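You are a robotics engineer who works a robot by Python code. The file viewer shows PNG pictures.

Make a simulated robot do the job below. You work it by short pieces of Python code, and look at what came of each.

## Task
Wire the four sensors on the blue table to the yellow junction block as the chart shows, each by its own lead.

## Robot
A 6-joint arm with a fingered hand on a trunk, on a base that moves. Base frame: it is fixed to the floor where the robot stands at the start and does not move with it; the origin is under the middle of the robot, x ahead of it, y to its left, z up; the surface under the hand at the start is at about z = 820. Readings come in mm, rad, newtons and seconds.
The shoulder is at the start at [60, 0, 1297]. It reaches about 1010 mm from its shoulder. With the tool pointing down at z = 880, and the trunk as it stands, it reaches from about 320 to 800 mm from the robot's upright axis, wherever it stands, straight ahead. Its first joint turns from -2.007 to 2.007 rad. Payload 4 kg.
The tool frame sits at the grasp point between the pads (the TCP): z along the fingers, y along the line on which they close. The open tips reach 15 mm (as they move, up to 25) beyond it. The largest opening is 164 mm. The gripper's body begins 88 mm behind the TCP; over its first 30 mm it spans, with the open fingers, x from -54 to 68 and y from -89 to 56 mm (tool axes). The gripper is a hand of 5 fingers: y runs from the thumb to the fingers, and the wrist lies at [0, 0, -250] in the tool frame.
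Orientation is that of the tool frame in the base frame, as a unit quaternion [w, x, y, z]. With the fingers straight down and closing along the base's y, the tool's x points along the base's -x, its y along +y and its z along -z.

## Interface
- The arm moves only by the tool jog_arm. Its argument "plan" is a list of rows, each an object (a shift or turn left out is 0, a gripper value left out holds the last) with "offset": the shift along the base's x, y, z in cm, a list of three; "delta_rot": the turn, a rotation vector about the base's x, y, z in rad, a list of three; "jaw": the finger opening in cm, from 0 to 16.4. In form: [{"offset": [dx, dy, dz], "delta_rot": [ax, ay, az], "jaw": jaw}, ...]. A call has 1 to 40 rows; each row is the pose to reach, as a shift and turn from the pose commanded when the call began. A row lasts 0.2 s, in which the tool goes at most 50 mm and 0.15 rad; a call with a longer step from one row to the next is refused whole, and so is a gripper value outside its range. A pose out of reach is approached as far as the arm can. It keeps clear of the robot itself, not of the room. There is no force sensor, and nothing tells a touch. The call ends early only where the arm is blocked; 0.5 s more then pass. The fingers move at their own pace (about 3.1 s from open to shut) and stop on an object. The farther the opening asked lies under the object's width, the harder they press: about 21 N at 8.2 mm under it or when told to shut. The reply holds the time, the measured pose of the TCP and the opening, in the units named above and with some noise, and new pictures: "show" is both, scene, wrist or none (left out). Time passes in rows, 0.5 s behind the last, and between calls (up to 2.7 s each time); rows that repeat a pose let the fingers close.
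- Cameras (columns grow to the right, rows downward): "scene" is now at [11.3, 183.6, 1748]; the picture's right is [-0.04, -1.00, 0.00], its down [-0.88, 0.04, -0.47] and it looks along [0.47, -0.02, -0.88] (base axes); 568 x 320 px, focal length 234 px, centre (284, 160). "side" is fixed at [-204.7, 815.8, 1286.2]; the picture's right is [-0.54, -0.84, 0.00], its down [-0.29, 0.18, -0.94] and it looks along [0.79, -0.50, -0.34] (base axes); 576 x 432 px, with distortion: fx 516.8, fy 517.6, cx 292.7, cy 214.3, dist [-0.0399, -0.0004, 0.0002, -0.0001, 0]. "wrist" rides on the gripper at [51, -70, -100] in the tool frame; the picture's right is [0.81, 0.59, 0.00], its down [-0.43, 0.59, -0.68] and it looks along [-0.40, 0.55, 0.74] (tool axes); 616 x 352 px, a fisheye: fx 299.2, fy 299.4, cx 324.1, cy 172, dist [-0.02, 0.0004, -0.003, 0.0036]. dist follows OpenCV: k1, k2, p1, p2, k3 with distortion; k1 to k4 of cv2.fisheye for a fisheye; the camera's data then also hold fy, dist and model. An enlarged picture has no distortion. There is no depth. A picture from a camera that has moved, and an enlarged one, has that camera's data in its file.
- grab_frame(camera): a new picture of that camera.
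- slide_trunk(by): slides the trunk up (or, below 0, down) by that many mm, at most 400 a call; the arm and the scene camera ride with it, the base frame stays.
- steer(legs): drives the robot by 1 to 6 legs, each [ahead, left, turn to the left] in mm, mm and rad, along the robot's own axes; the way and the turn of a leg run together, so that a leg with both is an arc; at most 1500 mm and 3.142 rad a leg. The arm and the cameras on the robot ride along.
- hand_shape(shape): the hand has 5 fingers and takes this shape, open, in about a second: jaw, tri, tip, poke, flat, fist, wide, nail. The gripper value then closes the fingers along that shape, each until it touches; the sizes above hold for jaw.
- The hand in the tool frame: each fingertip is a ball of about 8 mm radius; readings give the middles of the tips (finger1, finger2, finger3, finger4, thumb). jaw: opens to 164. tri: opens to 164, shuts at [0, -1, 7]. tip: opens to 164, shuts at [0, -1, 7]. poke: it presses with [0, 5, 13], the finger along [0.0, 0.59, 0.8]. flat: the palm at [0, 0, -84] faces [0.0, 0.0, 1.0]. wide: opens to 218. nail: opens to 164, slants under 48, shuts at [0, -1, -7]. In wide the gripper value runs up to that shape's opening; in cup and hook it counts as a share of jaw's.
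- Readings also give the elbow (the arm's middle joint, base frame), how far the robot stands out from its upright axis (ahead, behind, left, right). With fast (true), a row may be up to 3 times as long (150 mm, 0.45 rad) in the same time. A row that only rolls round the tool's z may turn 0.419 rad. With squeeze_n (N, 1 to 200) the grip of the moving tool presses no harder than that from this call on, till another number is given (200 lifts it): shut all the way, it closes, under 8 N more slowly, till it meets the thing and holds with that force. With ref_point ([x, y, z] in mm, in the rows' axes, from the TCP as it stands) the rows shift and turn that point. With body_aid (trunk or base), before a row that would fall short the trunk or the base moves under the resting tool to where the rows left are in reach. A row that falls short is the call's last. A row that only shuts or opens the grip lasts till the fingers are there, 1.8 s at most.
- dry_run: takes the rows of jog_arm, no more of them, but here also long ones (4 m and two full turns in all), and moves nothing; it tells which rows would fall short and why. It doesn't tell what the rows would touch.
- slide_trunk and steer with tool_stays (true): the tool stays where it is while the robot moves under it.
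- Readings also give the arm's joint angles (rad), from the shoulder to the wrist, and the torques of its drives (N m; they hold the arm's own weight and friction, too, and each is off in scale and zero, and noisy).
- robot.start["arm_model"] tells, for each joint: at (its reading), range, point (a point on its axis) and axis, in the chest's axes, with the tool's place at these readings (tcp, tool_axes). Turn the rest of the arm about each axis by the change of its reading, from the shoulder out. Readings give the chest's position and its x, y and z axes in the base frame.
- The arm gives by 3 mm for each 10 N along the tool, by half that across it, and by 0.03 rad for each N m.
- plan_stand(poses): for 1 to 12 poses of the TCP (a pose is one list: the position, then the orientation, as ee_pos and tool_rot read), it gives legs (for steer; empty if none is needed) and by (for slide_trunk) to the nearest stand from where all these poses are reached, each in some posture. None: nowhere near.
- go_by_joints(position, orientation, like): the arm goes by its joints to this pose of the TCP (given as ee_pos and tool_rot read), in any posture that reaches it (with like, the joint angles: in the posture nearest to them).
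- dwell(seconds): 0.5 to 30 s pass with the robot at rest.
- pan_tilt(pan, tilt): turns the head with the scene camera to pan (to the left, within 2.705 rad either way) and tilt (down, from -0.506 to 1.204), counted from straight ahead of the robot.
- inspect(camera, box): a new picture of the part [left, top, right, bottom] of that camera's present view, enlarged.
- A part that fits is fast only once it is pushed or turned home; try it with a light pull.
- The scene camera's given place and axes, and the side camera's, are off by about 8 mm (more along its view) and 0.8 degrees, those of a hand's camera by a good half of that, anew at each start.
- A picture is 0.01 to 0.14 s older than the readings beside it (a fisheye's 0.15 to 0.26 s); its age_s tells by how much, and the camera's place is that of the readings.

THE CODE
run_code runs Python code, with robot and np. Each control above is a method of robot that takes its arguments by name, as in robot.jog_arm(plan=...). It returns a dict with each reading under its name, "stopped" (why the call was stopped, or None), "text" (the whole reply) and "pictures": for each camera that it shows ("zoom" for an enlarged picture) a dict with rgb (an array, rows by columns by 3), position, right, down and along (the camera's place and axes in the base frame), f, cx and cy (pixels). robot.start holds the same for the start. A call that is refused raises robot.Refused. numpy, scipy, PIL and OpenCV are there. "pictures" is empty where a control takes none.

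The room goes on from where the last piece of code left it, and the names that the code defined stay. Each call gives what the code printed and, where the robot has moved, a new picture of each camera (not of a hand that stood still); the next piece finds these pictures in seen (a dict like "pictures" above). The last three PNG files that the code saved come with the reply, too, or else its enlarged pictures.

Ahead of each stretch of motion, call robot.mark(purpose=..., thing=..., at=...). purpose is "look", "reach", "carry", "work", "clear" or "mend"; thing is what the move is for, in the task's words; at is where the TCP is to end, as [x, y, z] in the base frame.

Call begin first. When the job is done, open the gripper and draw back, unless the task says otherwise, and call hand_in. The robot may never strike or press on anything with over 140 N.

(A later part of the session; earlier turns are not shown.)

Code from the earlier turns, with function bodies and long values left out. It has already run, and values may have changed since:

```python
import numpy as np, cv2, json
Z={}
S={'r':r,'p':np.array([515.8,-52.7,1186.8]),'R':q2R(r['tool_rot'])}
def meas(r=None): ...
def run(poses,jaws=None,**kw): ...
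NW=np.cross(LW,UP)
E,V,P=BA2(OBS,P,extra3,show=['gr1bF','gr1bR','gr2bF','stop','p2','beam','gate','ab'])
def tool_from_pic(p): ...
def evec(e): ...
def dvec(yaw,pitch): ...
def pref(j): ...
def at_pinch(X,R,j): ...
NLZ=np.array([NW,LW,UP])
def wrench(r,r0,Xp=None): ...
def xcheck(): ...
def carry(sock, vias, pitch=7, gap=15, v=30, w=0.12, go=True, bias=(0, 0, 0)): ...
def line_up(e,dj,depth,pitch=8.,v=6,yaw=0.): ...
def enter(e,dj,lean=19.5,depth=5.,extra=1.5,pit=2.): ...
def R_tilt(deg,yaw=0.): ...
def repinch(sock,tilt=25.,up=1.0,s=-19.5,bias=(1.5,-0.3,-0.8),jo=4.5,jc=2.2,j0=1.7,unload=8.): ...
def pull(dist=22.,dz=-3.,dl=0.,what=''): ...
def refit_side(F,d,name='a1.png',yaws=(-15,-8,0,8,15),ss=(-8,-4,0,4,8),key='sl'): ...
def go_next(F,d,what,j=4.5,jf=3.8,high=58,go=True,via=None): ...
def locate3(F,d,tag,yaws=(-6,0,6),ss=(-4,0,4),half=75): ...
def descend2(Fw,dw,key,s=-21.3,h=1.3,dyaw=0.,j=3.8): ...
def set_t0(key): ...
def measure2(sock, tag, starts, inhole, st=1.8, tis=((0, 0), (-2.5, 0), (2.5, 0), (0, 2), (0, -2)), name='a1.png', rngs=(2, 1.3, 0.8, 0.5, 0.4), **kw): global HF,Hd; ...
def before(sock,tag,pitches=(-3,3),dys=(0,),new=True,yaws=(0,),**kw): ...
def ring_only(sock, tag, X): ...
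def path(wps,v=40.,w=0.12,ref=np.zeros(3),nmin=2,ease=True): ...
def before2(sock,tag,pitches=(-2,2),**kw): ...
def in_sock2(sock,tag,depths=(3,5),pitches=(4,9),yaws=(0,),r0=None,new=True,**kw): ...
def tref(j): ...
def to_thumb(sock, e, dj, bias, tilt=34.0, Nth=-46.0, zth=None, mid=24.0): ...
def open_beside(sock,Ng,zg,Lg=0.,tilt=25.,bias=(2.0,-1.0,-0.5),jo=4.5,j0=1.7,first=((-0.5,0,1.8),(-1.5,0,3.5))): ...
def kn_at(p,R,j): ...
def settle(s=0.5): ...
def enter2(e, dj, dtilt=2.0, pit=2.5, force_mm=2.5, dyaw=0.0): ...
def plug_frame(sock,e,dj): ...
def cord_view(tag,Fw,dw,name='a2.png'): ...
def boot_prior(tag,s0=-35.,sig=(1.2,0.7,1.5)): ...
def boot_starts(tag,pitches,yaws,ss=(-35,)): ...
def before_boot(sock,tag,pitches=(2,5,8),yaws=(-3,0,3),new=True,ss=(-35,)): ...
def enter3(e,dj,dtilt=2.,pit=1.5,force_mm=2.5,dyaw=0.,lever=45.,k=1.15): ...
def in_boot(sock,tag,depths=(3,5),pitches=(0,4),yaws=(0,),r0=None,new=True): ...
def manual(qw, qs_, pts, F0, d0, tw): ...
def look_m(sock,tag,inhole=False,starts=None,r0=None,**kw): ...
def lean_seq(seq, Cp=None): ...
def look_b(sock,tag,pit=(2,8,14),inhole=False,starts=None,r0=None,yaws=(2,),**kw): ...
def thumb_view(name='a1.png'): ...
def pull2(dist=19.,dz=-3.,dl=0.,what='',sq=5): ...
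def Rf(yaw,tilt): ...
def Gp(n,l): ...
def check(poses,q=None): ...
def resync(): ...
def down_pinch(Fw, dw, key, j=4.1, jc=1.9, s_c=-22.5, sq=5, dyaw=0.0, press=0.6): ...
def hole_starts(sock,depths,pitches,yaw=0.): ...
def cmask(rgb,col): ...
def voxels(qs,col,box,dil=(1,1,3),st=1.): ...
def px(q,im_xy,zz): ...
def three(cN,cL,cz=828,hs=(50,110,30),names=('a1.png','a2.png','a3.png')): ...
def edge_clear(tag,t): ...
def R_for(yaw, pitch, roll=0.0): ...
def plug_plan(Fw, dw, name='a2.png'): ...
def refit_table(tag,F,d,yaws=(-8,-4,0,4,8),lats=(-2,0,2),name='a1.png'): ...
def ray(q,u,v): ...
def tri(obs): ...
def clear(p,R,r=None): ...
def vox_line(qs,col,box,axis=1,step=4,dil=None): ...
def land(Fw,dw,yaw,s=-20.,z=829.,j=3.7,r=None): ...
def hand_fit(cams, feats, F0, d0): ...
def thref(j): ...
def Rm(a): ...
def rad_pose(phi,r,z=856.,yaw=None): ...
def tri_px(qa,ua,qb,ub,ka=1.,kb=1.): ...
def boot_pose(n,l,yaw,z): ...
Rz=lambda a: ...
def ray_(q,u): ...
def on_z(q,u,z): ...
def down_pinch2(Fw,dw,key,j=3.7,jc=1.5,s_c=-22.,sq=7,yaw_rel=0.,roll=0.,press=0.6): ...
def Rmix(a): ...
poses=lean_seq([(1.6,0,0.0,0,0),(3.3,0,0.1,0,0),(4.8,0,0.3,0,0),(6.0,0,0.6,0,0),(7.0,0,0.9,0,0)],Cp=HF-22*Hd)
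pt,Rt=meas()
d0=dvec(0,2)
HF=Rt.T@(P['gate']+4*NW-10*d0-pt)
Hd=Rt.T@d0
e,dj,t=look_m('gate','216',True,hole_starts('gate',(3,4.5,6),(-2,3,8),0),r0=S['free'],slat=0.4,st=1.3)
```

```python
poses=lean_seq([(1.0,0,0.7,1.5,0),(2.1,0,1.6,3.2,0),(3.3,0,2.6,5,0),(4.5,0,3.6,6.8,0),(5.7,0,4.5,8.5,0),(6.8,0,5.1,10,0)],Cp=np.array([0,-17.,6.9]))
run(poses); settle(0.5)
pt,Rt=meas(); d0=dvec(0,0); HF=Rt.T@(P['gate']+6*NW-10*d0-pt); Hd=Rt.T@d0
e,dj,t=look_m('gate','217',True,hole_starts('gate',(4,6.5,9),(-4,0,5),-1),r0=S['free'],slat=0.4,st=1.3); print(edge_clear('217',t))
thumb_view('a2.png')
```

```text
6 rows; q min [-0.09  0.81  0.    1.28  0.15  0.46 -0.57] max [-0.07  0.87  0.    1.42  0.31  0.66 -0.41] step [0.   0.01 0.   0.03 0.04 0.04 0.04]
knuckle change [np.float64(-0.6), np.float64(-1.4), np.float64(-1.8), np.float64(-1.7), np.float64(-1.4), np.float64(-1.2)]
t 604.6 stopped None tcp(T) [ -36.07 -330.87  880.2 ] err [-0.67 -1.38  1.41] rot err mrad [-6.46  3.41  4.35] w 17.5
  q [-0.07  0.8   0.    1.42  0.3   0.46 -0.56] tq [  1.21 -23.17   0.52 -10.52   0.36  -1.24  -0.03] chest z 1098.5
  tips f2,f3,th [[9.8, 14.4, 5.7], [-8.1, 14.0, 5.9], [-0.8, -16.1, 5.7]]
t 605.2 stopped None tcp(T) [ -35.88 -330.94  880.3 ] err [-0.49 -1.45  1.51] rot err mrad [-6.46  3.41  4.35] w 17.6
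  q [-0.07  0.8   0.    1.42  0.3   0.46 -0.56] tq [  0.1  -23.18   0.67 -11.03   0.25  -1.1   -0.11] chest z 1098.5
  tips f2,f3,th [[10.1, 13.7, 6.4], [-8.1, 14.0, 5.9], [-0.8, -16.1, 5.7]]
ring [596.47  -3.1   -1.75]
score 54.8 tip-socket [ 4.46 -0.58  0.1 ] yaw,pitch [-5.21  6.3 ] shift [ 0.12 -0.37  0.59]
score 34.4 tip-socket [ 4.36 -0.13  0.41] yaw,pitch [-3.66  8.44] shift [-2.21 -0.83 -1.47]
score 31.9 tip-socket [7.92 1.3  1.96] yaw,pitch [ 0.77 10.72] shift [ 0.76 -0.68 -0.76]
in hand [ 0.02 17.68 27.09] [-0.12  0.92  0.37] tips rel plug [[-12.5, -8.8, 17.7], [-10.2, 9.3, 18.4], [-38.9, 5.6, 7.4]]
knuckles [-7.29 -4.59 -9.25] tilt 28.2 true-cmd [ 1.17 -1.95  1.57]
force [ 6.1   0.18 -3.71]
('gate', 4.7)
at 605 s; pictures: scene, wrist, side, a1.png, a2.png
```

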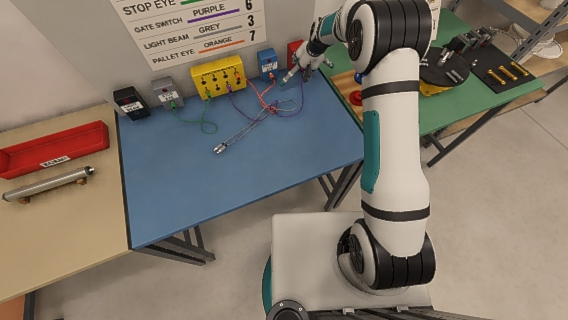

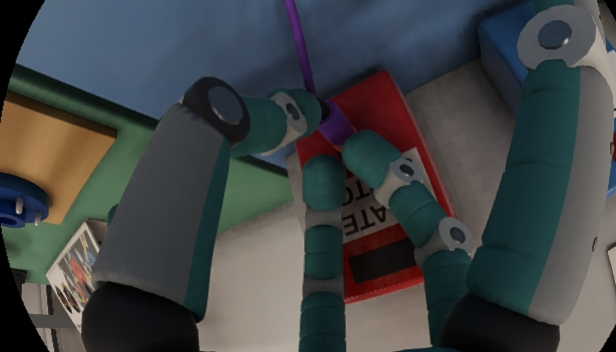

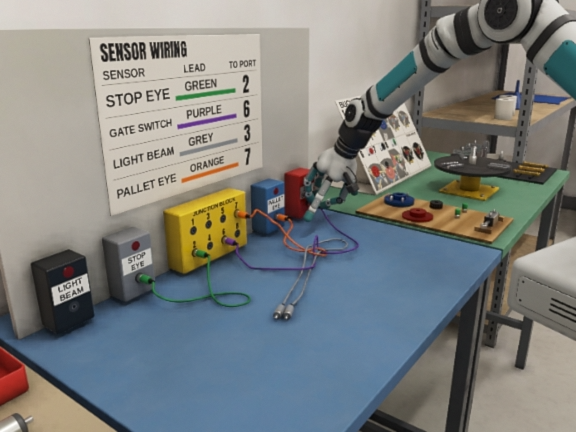

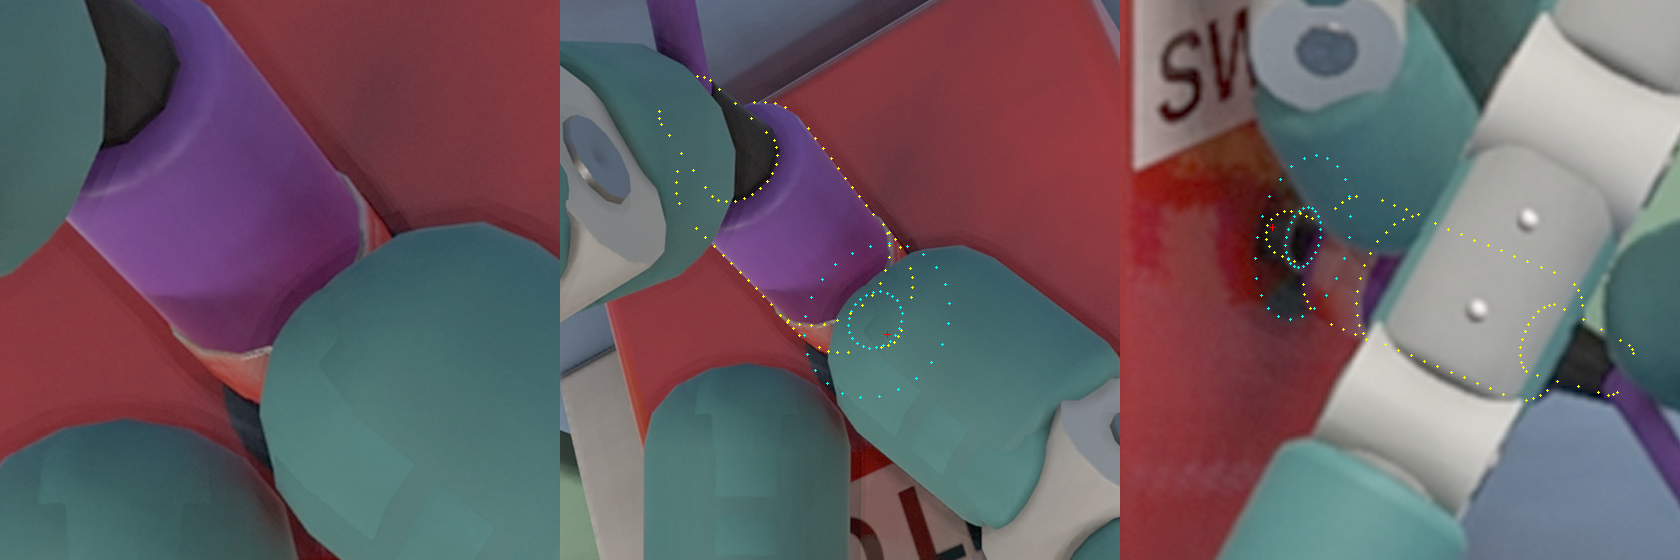

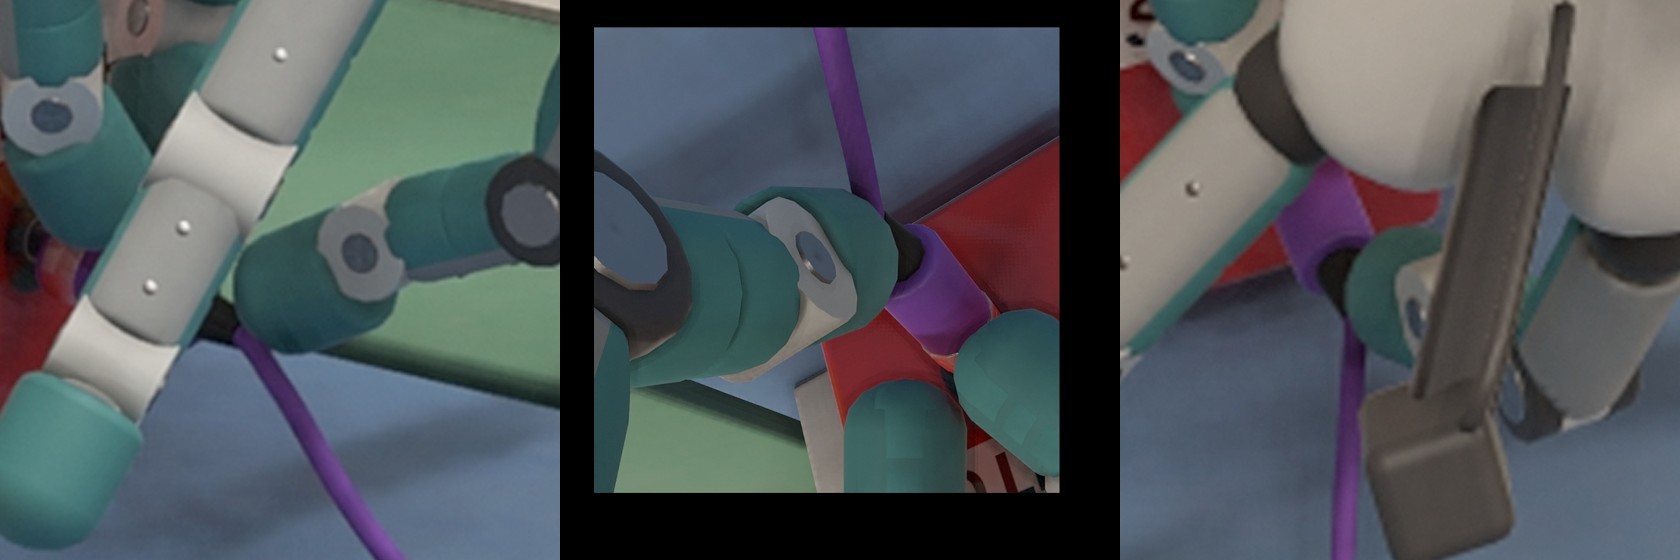

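```python
pt,Rt=tool_from_pic(Z['w217']); print('thumb now',NLZ@(pt+t+Rt@np.array(S['r']['fingertips'][4])-P['gate']))
off=evec((1.2,-1.0,0.3)); R0=S['R'].copy(); p0=S['p'].copy()
pg=P['gate']+evec((-61,1.8,-7.0))-off-R0@thref(2.0); mv=NLZ@(pg-p0); print(mv)
poses=[(p0+evec((mv[0]*a,mv[1]*b,mv[2]*b)),R0) for a,b in ((0.15,0),(0.45,0),(0.78,0.1),(0.96,0.45),(1,0.85),(1,1))]; check(poses)
robot.mark(purpose='mend',thing='thumb behind the purple plug at the gate switch',at=pg.tolist())
run(poses,[None,None,2.05,None,None,None],squeeze_n=14); settle(0.5); S['free']=S['r']
pt,Rt=meas(); d0=dvec(-2,7); HF=Rt.T@(P['gate']+4.3*NW-10*d0-pt); Hd=Rt.T@d0
e,dj,t=look_m('gate','218',True,hole_starts('gate',(2.5,4.5),(2,7,12),-2),slat=0.4,st=1.3); print(edge_clear('218',t))
thumb_view('a2.png')
```

```text
thumb now [-45.26  -1.67   2.13]
[-14.67   1.67  -5.9 ]
6 rows; q min [-0.07  0.78  0.    1.43  0.31  0.42 -0.6 ] max [-0.07  0.8   0.    1.49  0.34  0.45 -0.57] step [0.   0.01 0.   0.02 0.01 0.01 0.01]
t 606.6 stopped None tcp(T) [ -49.1  -329.12  874.1 ] err [ 0.96 -1.3   1.21] rot err mrad [-6.46  3.41  4.35] w 20.3
  q [-0.07  0.77  0.    1.49  0.33  0.43 -0.6 ] tq [  0.81 -20.77  -0.3   -9.88   0.12  -0.66   0.06] chest z 1098.5
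  tips f2,f3,th [[10.5, 14.3, 6.5], [-10.0, 15.4, 5.6], [0.1, -18.5, 5.2]]
t 607.1 stopped None tcp(T) [ -49.03 -328.93  874.  ] err [ 1.03 -1.11  1.11] rot err mrad [-6.46  3.41  4.35] w 20.3
  q [-0.07  0.77  0.    1.49  0.33  0.43 -0.6 ] tq [  1.73 -21.89   0.4   -9.77  -0.01  -0.56  -0.11] chest z 1098.5
  tips f2,f3,th [[10.5, 14.3, 6.5], [-10.0, 15.4, 5.6], [0.1, -18.5, 5.2]]
ring [475.39  -0.7   -0.55]
score 75.0 tip-socket [3.61 0.17 0.37] yaw,pitch [-3.79  5.57] shift [ 0.09 -0.38 -0.4 ]
score 69.1 tip-socket [3.66 0.06 0.37] yaw,pitch [-3.82  6.12] shift [-0.56 -0.18 -0.22]
score 60.1 tip-socket [3.93 0.26 0.95] yaw,pitch [-2.3   8.99] shift [ 0.81 -0.65 -0.68]
in hand [-2.7  32.38 26.25] [-0.1   0.92  0.38] tips rel plug [[-25.4, -10.9, 11.2], [-22.8, 9.4, 12.7], [-55.1, 2.6, 0.0]]
knuckles [-19.59 -16.73 -21.67] tilt 28.2 true-cmd [ 2.27 -0.9   0.16]
('gate', 16.8)
at 607 s; pictures: scene, wrist, side, a1.png, a2.png
```

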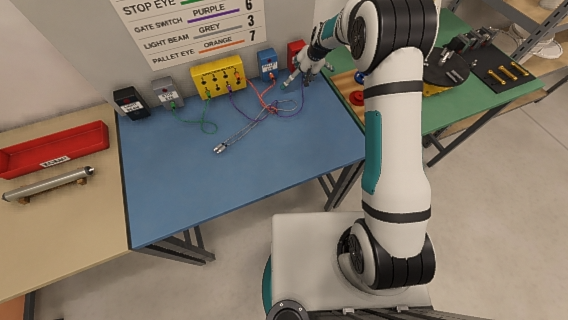

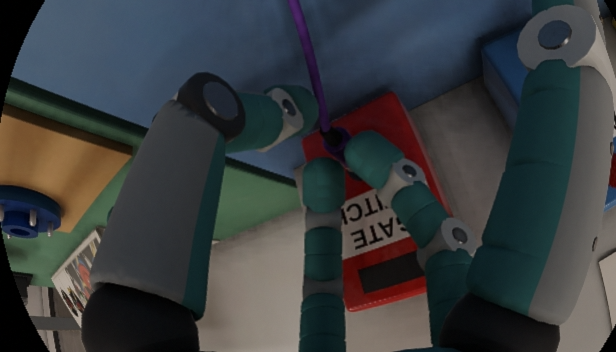

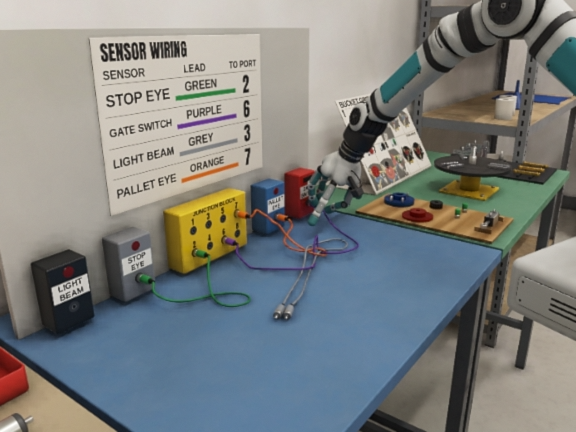

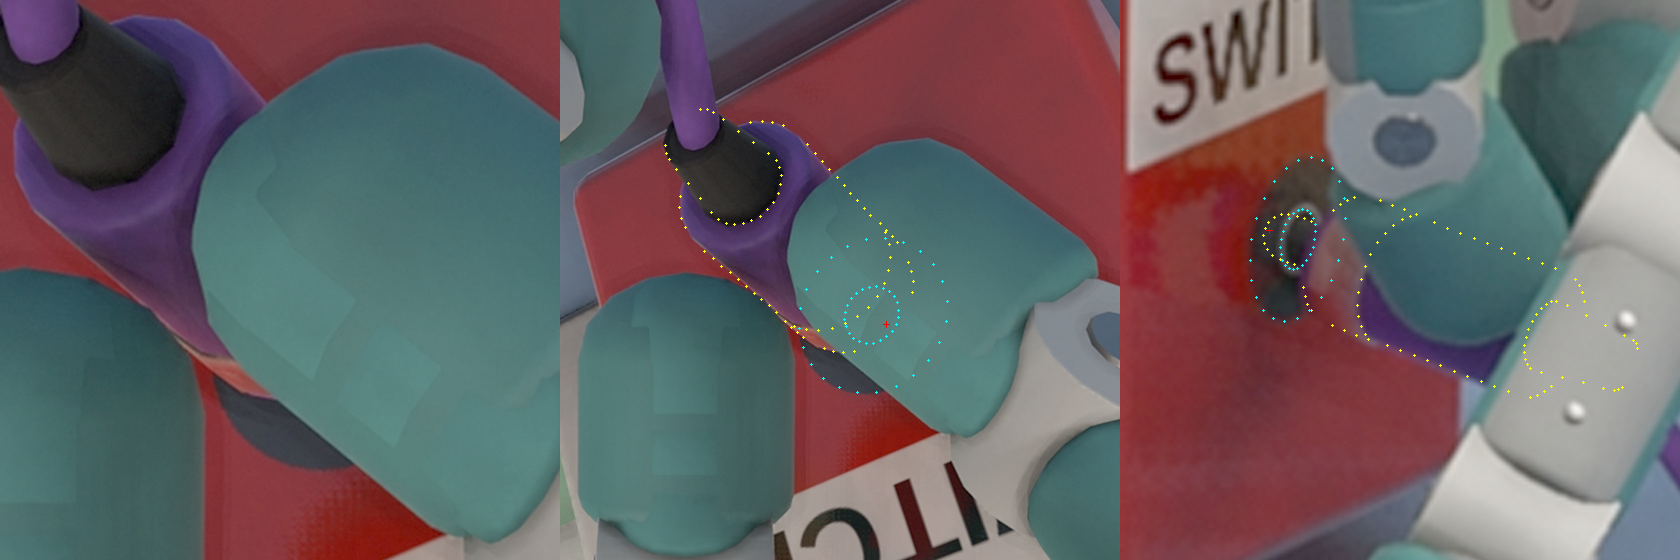

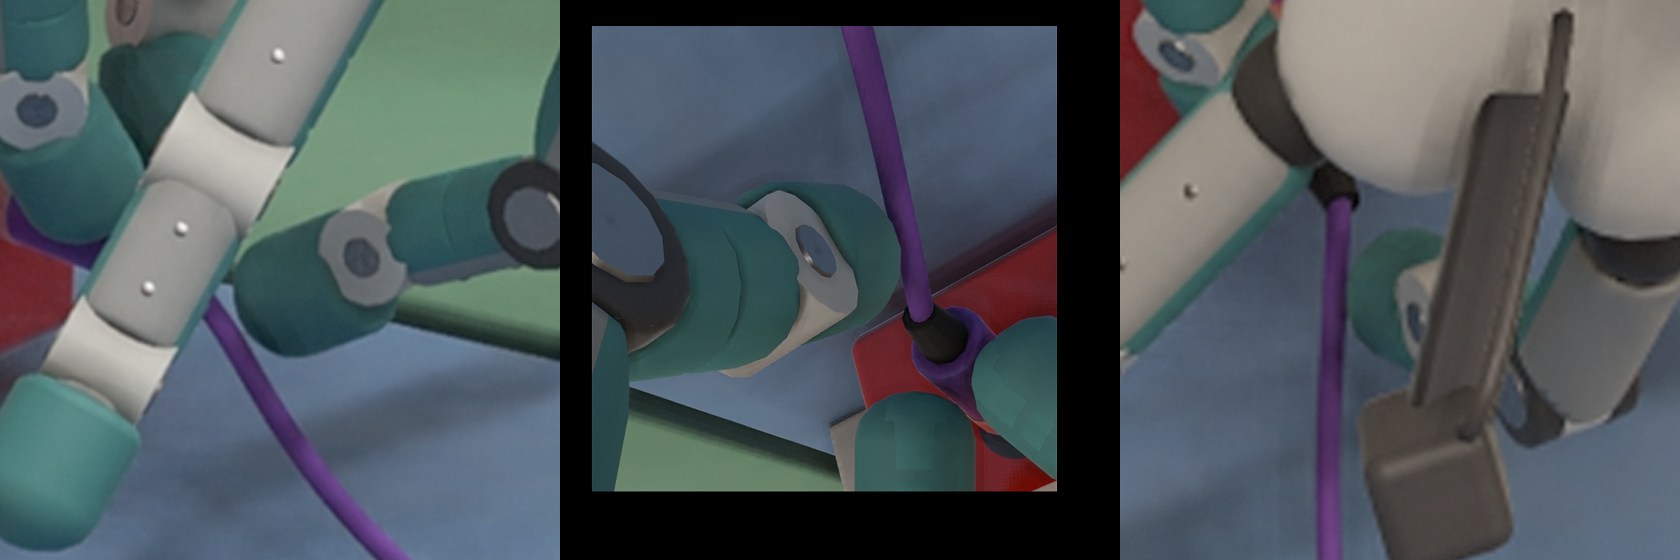

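```python
poses=lean_seq([(1.0,1.5,-1.8,0,-2.5),(3.0,2.4,-2.8,0,-4.5),(5.2,2.4,-2.7,0,-5),(7.4,2.3,-2.5,0,-5),(9.3,2.2,-2.2,0,-5),(11.0,1.9,-1.8,0,-4.7),(12.6,1.5,-1.2,0,-4.4)],Cp=thref(2.05))
robot.mark(purpose='work',thing='press the purple plug home in the gate switch',at=(poses[-1][0]+6*NW).tolist())
run(poses); settle(0.5)
pt,Rt=meas(); d0=dvec(-2,3); HF=Rt.T@(P['gate']+5*NW-10*d0-pt); Hd=Rt.T@d0
e,dj,t=look_m('gate','219',True,hole_starts('gate',(3.5,5.5),(-1,3,7),-2),r0=S['free'],slat=0.4,st=1.3); print(edge_clear('219',t))
thumb_view('a2.png')
```

```text
7 rows; q min [-0.09  0.78  0.    1.44  0.22  0.4  -0.51] max [-0.08  0.81  0.    1.49  0.29  0.42 -0.4 ] step [0.01 0.   0.   0.01 0.05 0.01 0.08]
knuckle change [np.float64(0.2), np.float64(2.4), np.float64(4.7), np.float64(6.9), np.float64(8.8), np.float64(10.4), np.float64(11.9)]
t 609.0 stopped None tcp(T) [ -38.79 -327.05  872.5 ] err [-1.34  0.26  0.81] rot err mrad [-2.27  5.75 -0.7 ] w 20.9
  q [-0.09  0.8   0.    1.45  0.22  0.42 -0.4 ] tq [  1.93 -22.86   0.4  -11.94   0.36  -1.73  -0.08] chest z 1098.5
  tips f2,f3,th [[10.1, 15.4, 7.1], [-10.7, 15.1, 7.2], [-1.3, -21.0, 8.1]]
t 609.5 stopped None tcp(T) [ -38.39 -327.95  872.3 ] err [-0.93 -0.65  0.61] rot err mrad [-3.1   4.56 -2.65] w 20.9
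  q [-0.09  0.8   0.    1.45  0.22  0.42 -0.41] tq [  0.76 -23.63  -0.07 -11.26   0.25  -1.92   0.03] chest z 1098.3
  tips f2,f3,th [[11.2, 15.2, 6.7], [-10.7, 15.1, 7.2], [0.5, -19.6, 7.0]]
ring [427.84  -0.1   -0.4 ]
score 66.1 tip-socket [ 4.33 -0.07  0.23] yaw,pitch [-1.87  7.5 ] shift [ 0.86 -0.21 -0.82]
score 42.8 tip-socket [-2.23  0.18 -0.09] yaw,pitch [-6.93 -0.14] shift [-1.14  0.56 -0.16]
score 39.7 tip-socket [5.89 0.5  0.78] yaw,pitch [-1.69  5.28] shift [ 1.8  -0.72 -1.25]
in hand [-0.86 23.87 20.27] [0.02 0.94 0.35] tips rel plug [[-12.6, -12.5, 9.5], [-12.9, 9.4, 9.4], [-45.3, -2.1, -2.7]]
knuckles [-8.38 -5.35 -9.84] tilt 28.2 true-cmd [ 0.89 -1.05 -0.33]
force [ 6.62 -0.37 -1.09]
('gate', 5.5)
at 609 s; pictures: scene, wrist, side, a1.png, a2.png
```

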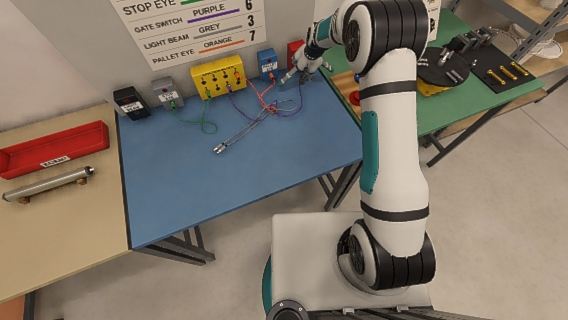

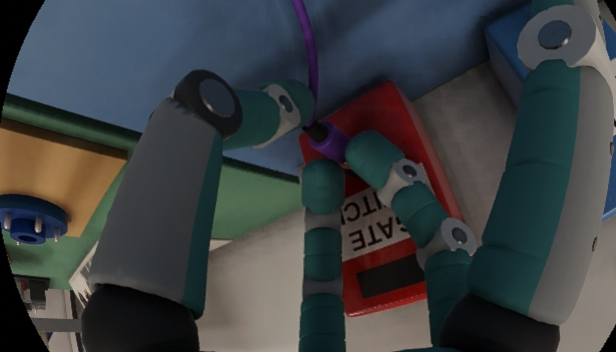

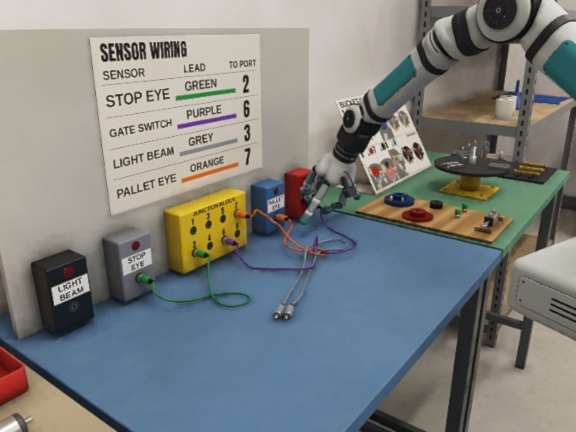

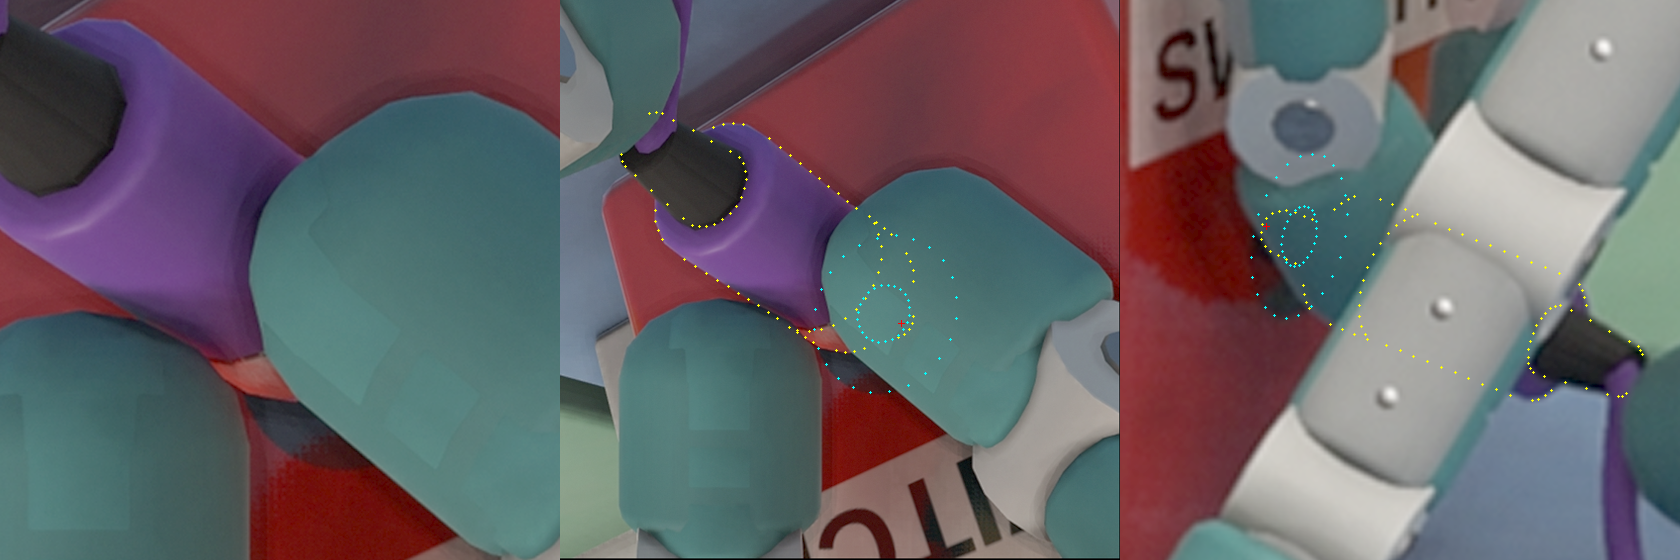

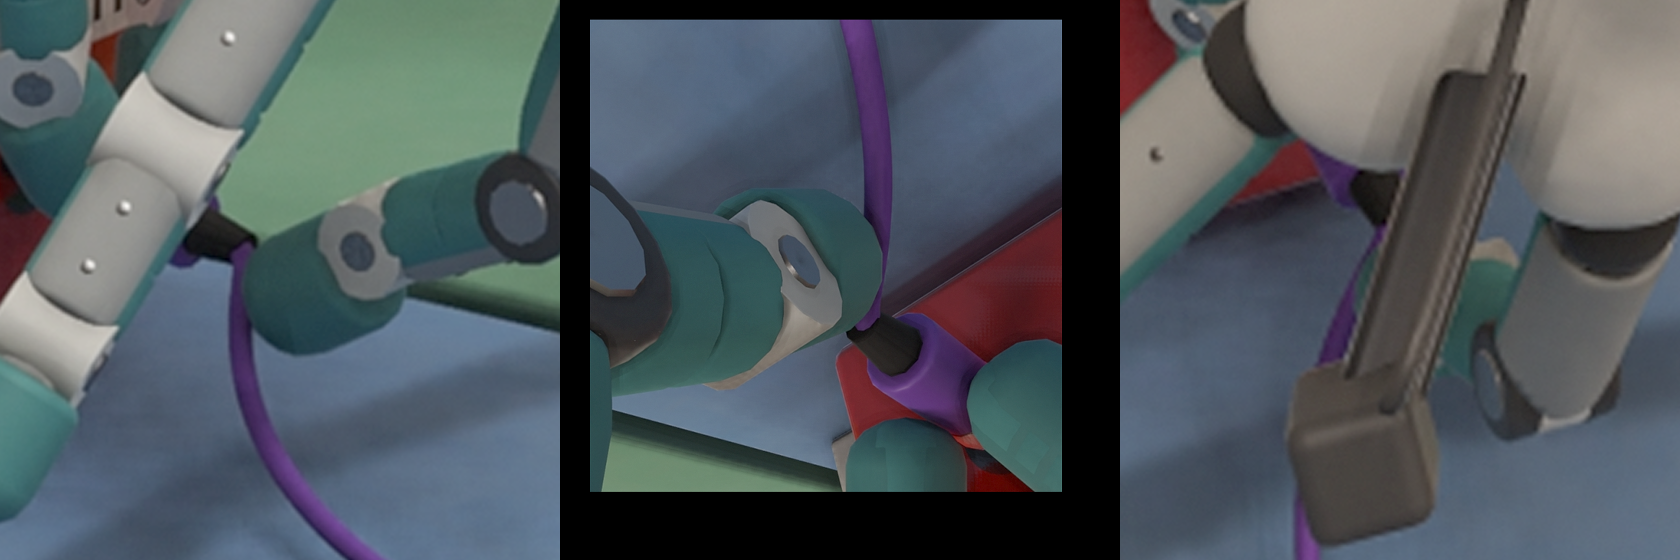

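```python
poses=lean_seq([(0.9,-0.2,0.9,0.4,0.3),(1.9,-0.4,1.8,0.8,0.6),(3.0,-0.6,2.7,1.3,0.9),(4.2,-0.8,3.4,1.8,1.2),(5.4,-0.9,4.0,2.3,1.4),(6.5,-1.0,4.3,2.7,1.5)],Cp=thref(2.2))
run(poses); settle(0.5)
pt,Rt=meas(); d0=dvec(0,0); HF=Rt.T@(P['gate']+8*NW-10*d0-pt); Hd=Rt.T@d0
e,dj,t=look_m('gate','220',True,hole_starts('gate',(5,7.5,9.8),(-3,1,5),-1),r0=S['free'],slat=0.4,st=1.3); print(edge_clear('220',t))
thumb_view('a2.png')
```

```text
6 rows; q min [-0.09  0.8   0.    1.45  0.24  0.38 -0.54] max [-0.08  0.8   0.    1.46  0.33  0.41 -0.43] step [0.   0.   0.   0.   0.02 0.01 0.02]
knuckle change [np.float64(0.5), np.float64(1.2), np.float64(1.9), np.float64(2.7), np.float64(3.5), np.float64(4.3)]
t 611.2 stopped None tcp(T) [ -36.56 -328.22  873.7 ] err [-4.89 -0.25 -2.91] rot err mrad [-7.18 13.45 -1.05] w 20.1
  q [-0.08  0.79  0.    1.47  0.31  0.39 -0.52] tq [  0.6  -24.38   0.07 -14.46   0.43  -2.89  -0.03] chest z 1098.3
  tips f2,f3,th [[11.4, 14.0, 7.1], [-10.0, 15.2, 6.6], [-0.4, -18.8, 7.5]]
t 611.7 stopped None tcp(T) [ -36.4  -328.07  873.6 ] err [-4.73 -0.1  -3.01] rot err mrad [-9.03 11.76  1.21] w 20.7
  q [-0.08  0.79  0.    1.47  0.31  0.39 -0.52] tq [ -0.37 -25.14  -0.06 -15.05   0.56  -2.97  -0.01] chest z 1098.3
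  tips f2,f3,th [[11.4, 14.0, 7.1], [-10.6, 14.5, 5.8], [-0.4, -18.8, 7.5]]
ring [558.87  -3.4    2.  ]
score 51.0 tip-socket [ 6.19 -0.14 -0.18] yaw,pitch [-0.37  1.64] shift [ 0.52 -0.89  0.65]
score 45.6 tip-socket [ 9.47  0.27 -2.33] yaw,pitch [0.91 3.47] shift [ 3.15 -1.08 -2.37]
score 42.3 tip-socket [11.71  3.38  1.85] yaw,pitch [5.87 9.12] shift [ 3.23 -0.17 -0.78]
in hand [-1.21 21.25 23.24] [0.02 0.88 0.47] tips rel plug [[-13.8, -13.1, 10.5], [-14.4, 8.9, 12.3], [-42.7, -1.5, -5.2]]
knuckles [-9.89 -5.48 -8.73] tilt 30.9 true-cmd [-2.61 -1.18 -1.89]
force [12.45 -0.15  0.43]
('gate', 5.6)
at 612 s; pictures: scene, wrist, side, a1.png, a2.png
```

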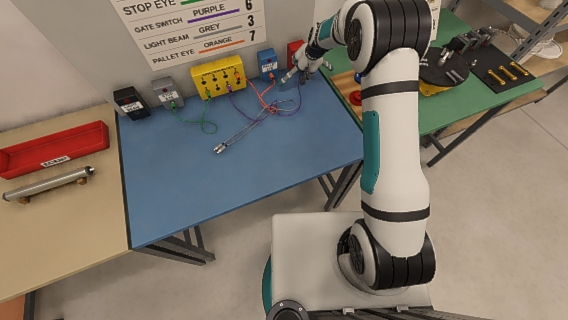

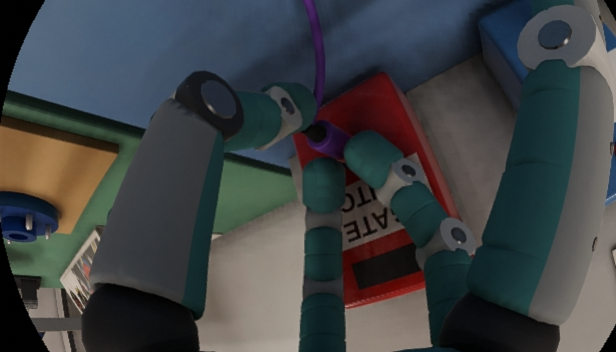

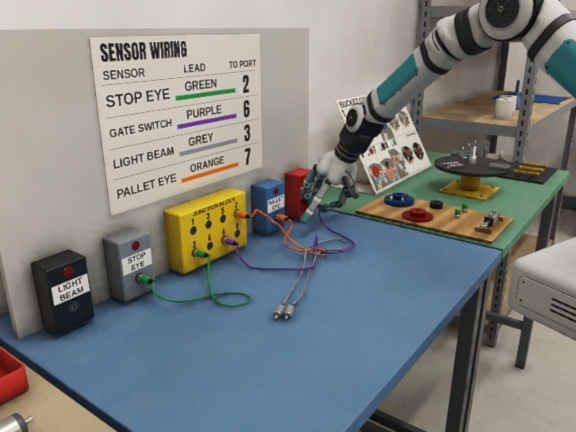

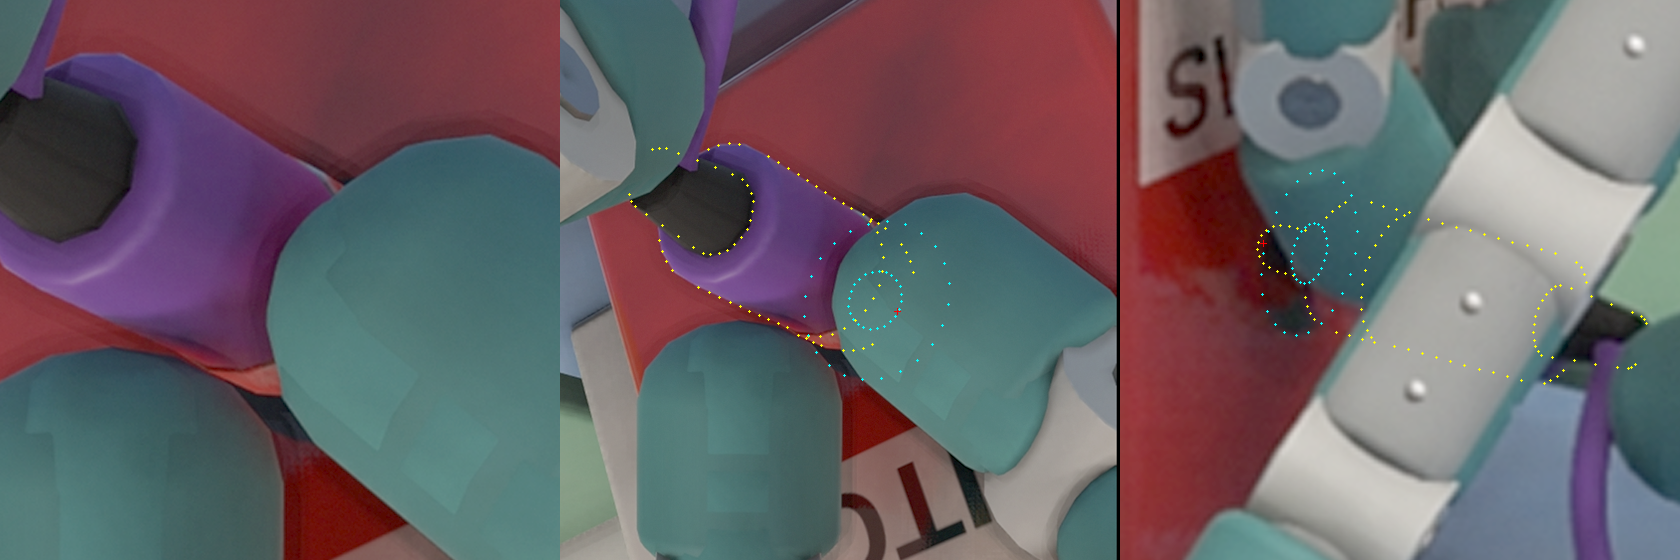

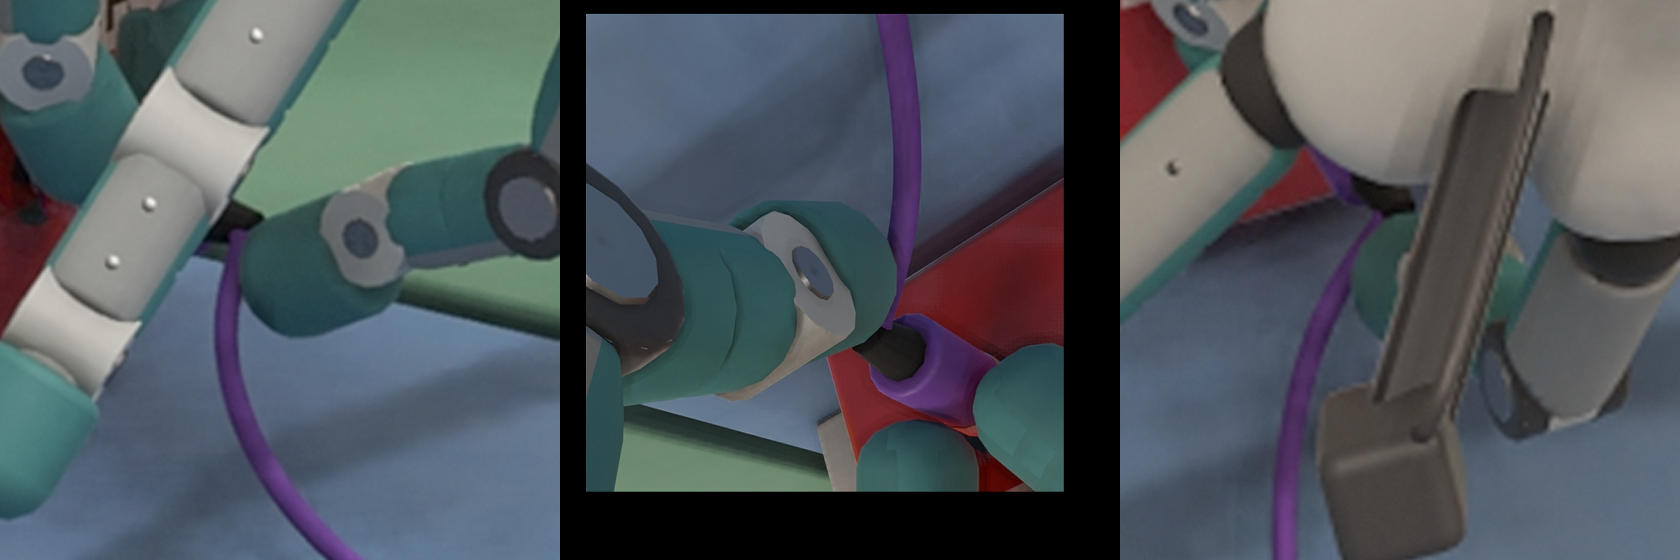

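```python
poses=lean_seq([(1.0,0,0.4,0,0),(2.0,-0.1,0.8,0.2,0),(3.0,-0.2,1.0,0.4,0),(4.0,-0.2,1.1,0.6,0)],Cp=thref(2.2))
run(poses); settle(0.5)
e,dj,t=look_m('gate','221',True,hole_starts('gate',(6,8,10),(-3,0,3),0),r0=S['free'],slat=0.4,st=1.3); print(edge_clear('221',t))
thumb_view('a2.png')
```

```text
4 rows; q min [-0.08  0.8   0.    1.45  0.33  0.37 -0.55] max [-0.08  0.8   0.    1.45  0.34  0.38 -0.53] step [0.   0.   0.   0.   0.01 0.   0.  ]
knuckle change [np.float64(1.0), np.float64(1.9), np.float64(2.7), np.float64(3.6)]
t 612.9 stopped None tcp(T) [ -32.17 -327.65  876.4 ] err [-4.34  0.53 -1.45] rot err mrad [-6.03 16.79  1.38] w 20.0
  q [-0.08  0.8   0.    1.46  0.32  0.39 -0.53] tq [ -0.67 -24.32   0.11 -15.69   0.63  -3.02   0.04] chest z 1097.8
  tips f2,f3,th [[11.4, 14.0, 7.1], [-11.4, 14.8, 5.9], [0.2, -18.3, 7.7]]
t 613.4 stopped None tcp(T) [ -31.   -328.52  877.9 ] err [-3.17 -0.34  0.05] rot err mrad [-6.03 16.79  1.38] w 19.5
  q [-0.08  0.8   0.    1.45  0.32  0.39 -0.53] tq [  0.24 -24.4    0.27 -14.78   0.51  -2.76   0.  ] chest z 1097.8
  tips f2,f3,th [[11.4, 14.0, 7.1], [-11.4, 14.8, 5.9], [0.2, -18.5, 6.8]]
ring [810.35   3.95   2.  ]
score 65.1 tip-socket [11.36 -0.56 -0.6 ] yaw,pitch [-0.72 -0.61] shift [-0.01 -0.52 -0.89]
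score 60.9 tip-socket [ 9.59 -0.44 -0.22] yaw,pitch [-1.01 -0.56] shift [-1.31 -0.43 -0.74]
score 56.4 tip-socket [ 7.89 -0.47 -0.49] yaw,pitch [-1.35 -0.98] shift [-2.64 -0.41 -0.93]
in hand [-1.56 21.1  24.87] [0.01 0.86 0.52] tips rel plug [[-15.1, -13.3, 11.4], [-15.3, 9.5, 13.1], [-43.2, -2.2, -5.0]]
knuckles [-6.02 -1.29 -4.35] tilt 31.5 true-cmd [-2.06 -1.   -1.96]
force [11.53 -0.66  0.12]
('gate', 1.4)
at 613 s; pictures: scene, wrist, side, a1.png, a2.png
```

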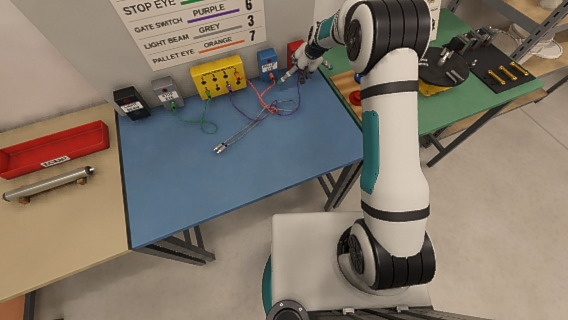

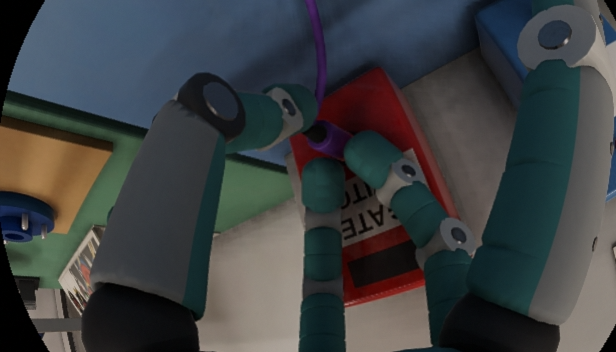

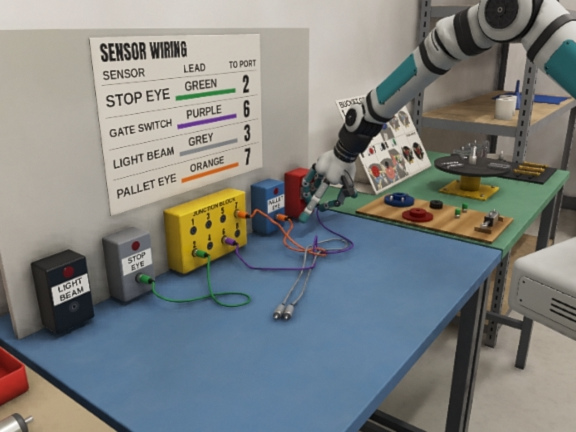

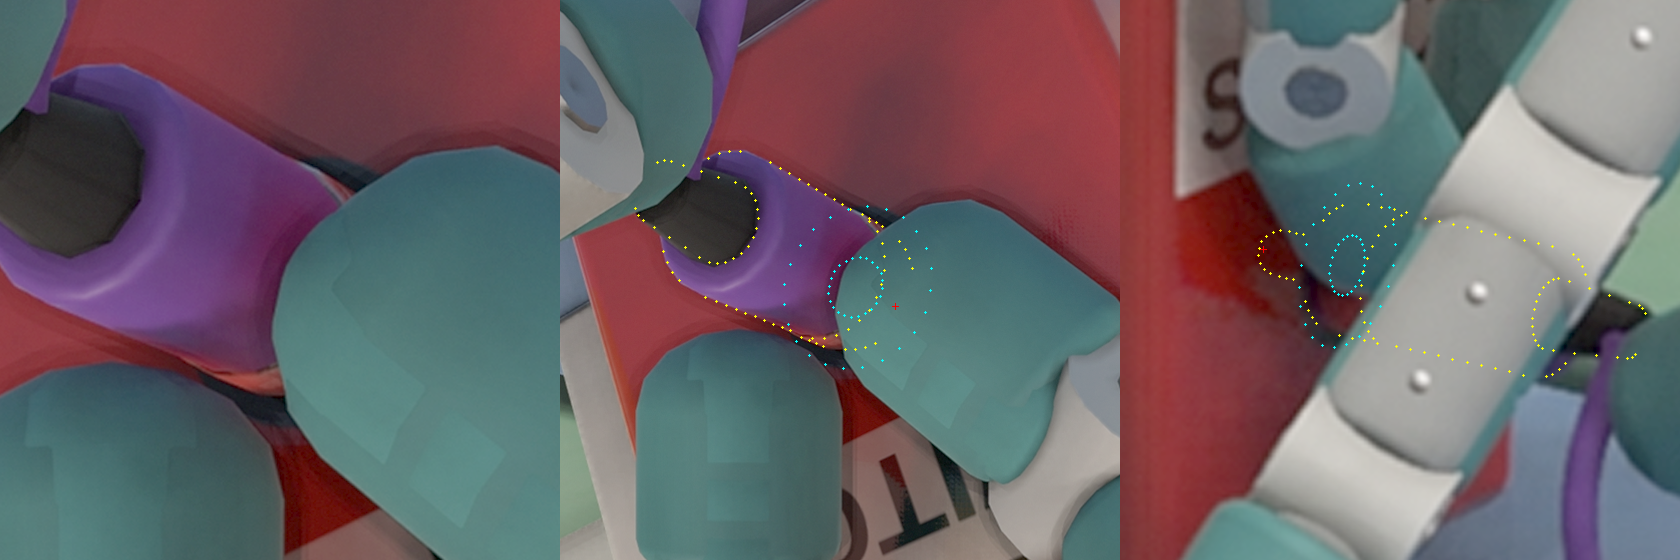

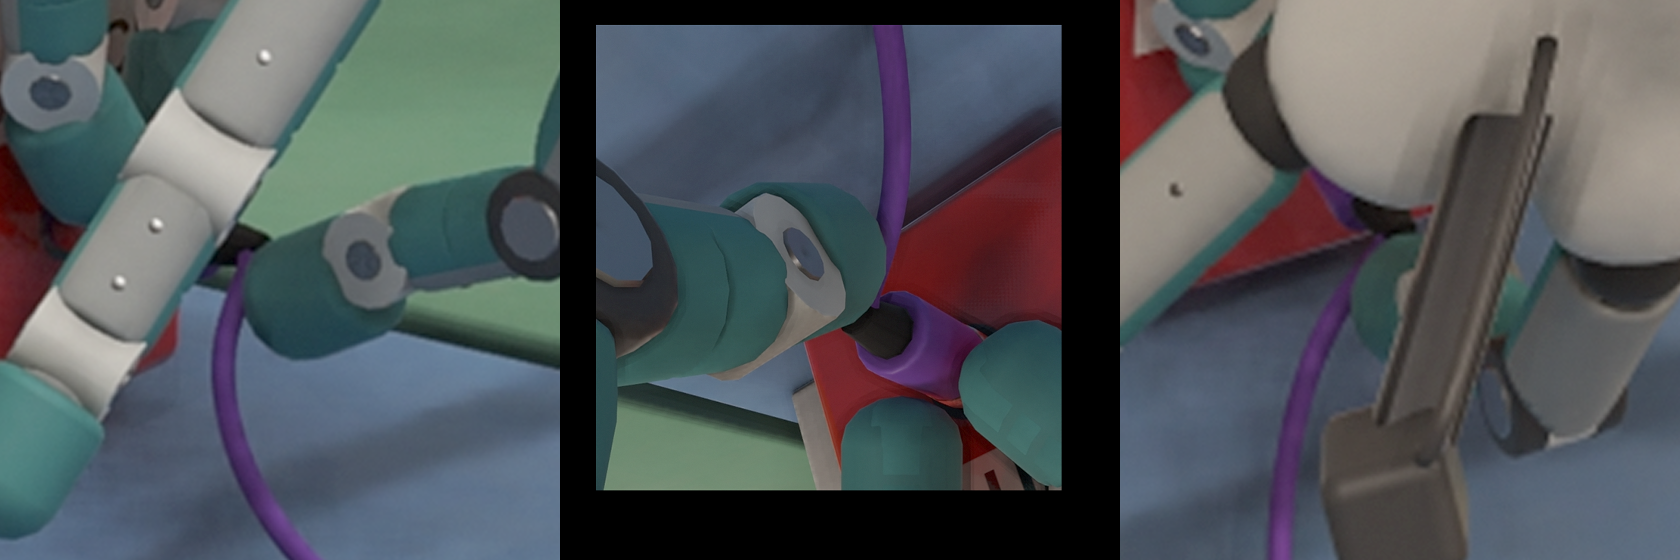

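```python
pb=meas()[0]
run(lean_seq([(0.9,0,0.2,0.2,0),(1.8,0,0.3,0.4,0)],Cp=thref(2.2))); settle(0.5)
f_=wrench(S['r'],S['free'])[0]; print('force',f_,'moved',NLZ@(meas()[0]-pb))
def pull_test(sock,what,tag,sN=-17.5):
    R0=S['R'].copy(); p0=S['p'].copy(); off=evec((1.2,-0.6,0.2))
    pg,_=at_pinch(P[sock]+evec((sN,0.5,0.5))-off,R0,3.6); print(NLZ@(pg-p0))
    dN=((pg-p0)@NW)*NW; dO=pg-p0-dN
    poses=[(p0+a*dN+b*dO,R0) for a,b in ((0.3,0),(0.65,0.02),(0.92,0.15),(1,0.5),(1,0.85),(1,1),(1,1),(1,1))]
    jaws=[None,3.6]+[None]*4+[2.15,None]
    poses+= [(pg-1.5*NW,R0),(pg-2.7*NW,R0),(pg-3*NW,R0)]; jaws+=[None]*3
    check(poses); cl=[clear(*q_,S['r188']) for q_ in poses[1:]]; print(cl); assert min(c[1] for c in cl)>-1.5
    robot.mark(purpose='work',thing='light pull on '+what,at=poses[-1][0].tolist())
    run(poses,jaws,squeeze_n=9); settle(0.5)
    global HF,Hd
    pt,Rt=meas(); HF=Rt.T@(P[sock]-pt-off); Hd=Rt.T@NW
    return look_m(sock,tag,True,hole_starts(sock,(4,7,10),(-3,2),0),r0=S['free'],slat=0.4,st=1.3)
if f_[0]>12.5:
    e,dj,t=pull_test('gate','the purple plug in the gate switch','222')
```

```text
2 rows; q min [-0.08  0.8   0.    1.45  0.35  0.37 -0.56] max [-0.08  0.8   0.    1.45  0.35  0.37 -0.55] step [0.   0.   0.   0.   0.01 0.   0.  ]
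knuckle change [np.float64(0.8), np.float64(1.5)]
t 614.3 stopped None tcp(T) [ -30.59 -329.1   876.5 ] err [-4.44 -0.93 -1.73] rot err mrad [-3.36 19.66  1.25] w 21.4
  q [-0.08  0.8   0.    1.45  0.34  0.38 -0.55] tq [ -0.75 -25.1    0.5  -15.79   0.68  -3.19   0.  ] chest z 1097.8
  tips f2,f3,th [[11.4, 14.0, 7.1], [-11.4, 14.8, 5.9], [0.2, -18.5, 6.8]]
t 614.8 stopped None tcp(T) [ -30.68 -329.07  876.4 ] err [-4.53 -0.9  -1.83] rot err mrad [-3.36 19.66  1.25] w 21.5
  q [-0.08  0.8   0.    1.45  0.34  0.38 -0.55] tq [ -0.36 -25.15   0.14 -15.31   0.77  -3.31   0.04] chest z 1097.8
  tips f2,f3,th [[11.4, 14.0, 7.1], [-11.4, 14.8, 5.9], [0.2, -18.5, 6.8]]
force [14.84 -0.59 -0.55] moved [ 0.33 -0.55 -1.5 ]
[-14.44  -1.48 -17.56]
11 rows; q min [-0.08  0.78  0.    1.46  0.36  0.31 -0.65] max [-0.07  0.8   0.    1.52  0.43  0.36 -0.57] step [0.   0.01 0.   0.02 0.01 0.01 0.02]
[('gate', 1.8), ('gate', 5.7), ('gate', 6.9), ('gate', 6.9), ('gate', 6.9), ('gate', 6.9), ('gate', 6.9), ('gate', 8.4), ('gate', 9.6), ('gate', 9.9)]
t 619.5 stopped None tcp(T) [ -43.7  -330.11  859.8 ] err [-0.11 -0.46 -0.88] rot err mrad [-3.93  4.58  1.95] w 20.5
  q [-0.07  0.79  0.    1.52  0.43  0.31 -0.65] tq [  2.26 -22.17   0.68 -10.32   0.16  -1.17  -0.08] chest z 1097.6
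  tips f2,f3,th [[13.5, 14.7, 7.1], [-12.0, 16.1, 8.2], [0.5, -18.7, 5.5]]
t 620.0 stopped None tcp(T) [ -43.57 -330.05  859.5 ] err [ 0.02 -0.4  -1.18] rot err mrad [-3.93  4.58  1.95] w 21.3
  q [-0.07  0.79  0.    1.52  0.43  0.31 -0.65] tq [  1.3  -23.29  -0.03 -10.58   0.12  -1.22  -0.01] chest z 1097.6
  tips f2,f3,th [[11.9, 15.9, 6.9], [-11.4, 16.2, 6.6], [-0.6, -18.4, 7.3]]
ring [662.44  -0.1    0.35]
score 65.2 tip-socket [ 9.39  0.03 -0.14] yaw,pitch [-0.26 -3.34] shift [ 0.39 -0.63  0.29]
score 41.3 tip-socket [ 9.08 -1.2   0.57] yaw,pitch [-3.52 -0.4 ] shift [ 1.2  -0.87  0.09]
score 40.2 tip-socket [ 8.88 -1.09  0.56] yaw,pitch [-3.53 -0.67] shift [ 2.09 -1.15 -0.11]
in hand [ 0.66 38.   16.01] [0.02 0.82 0.57] tips rel plug [[-23.1, -11.6, -5.4], [-23.5, 11.7, -4.6], [-51.2, 0.7, -25.2]]
knuckles [-17.8  -12.08 -14.82] tilt 31.9 true-cmd [ 1.75 -1.34 -0.86]
force [ 2.98 -0.34  0.07]
at 620 s; pictures: scene, wrist, side, a1.png
```

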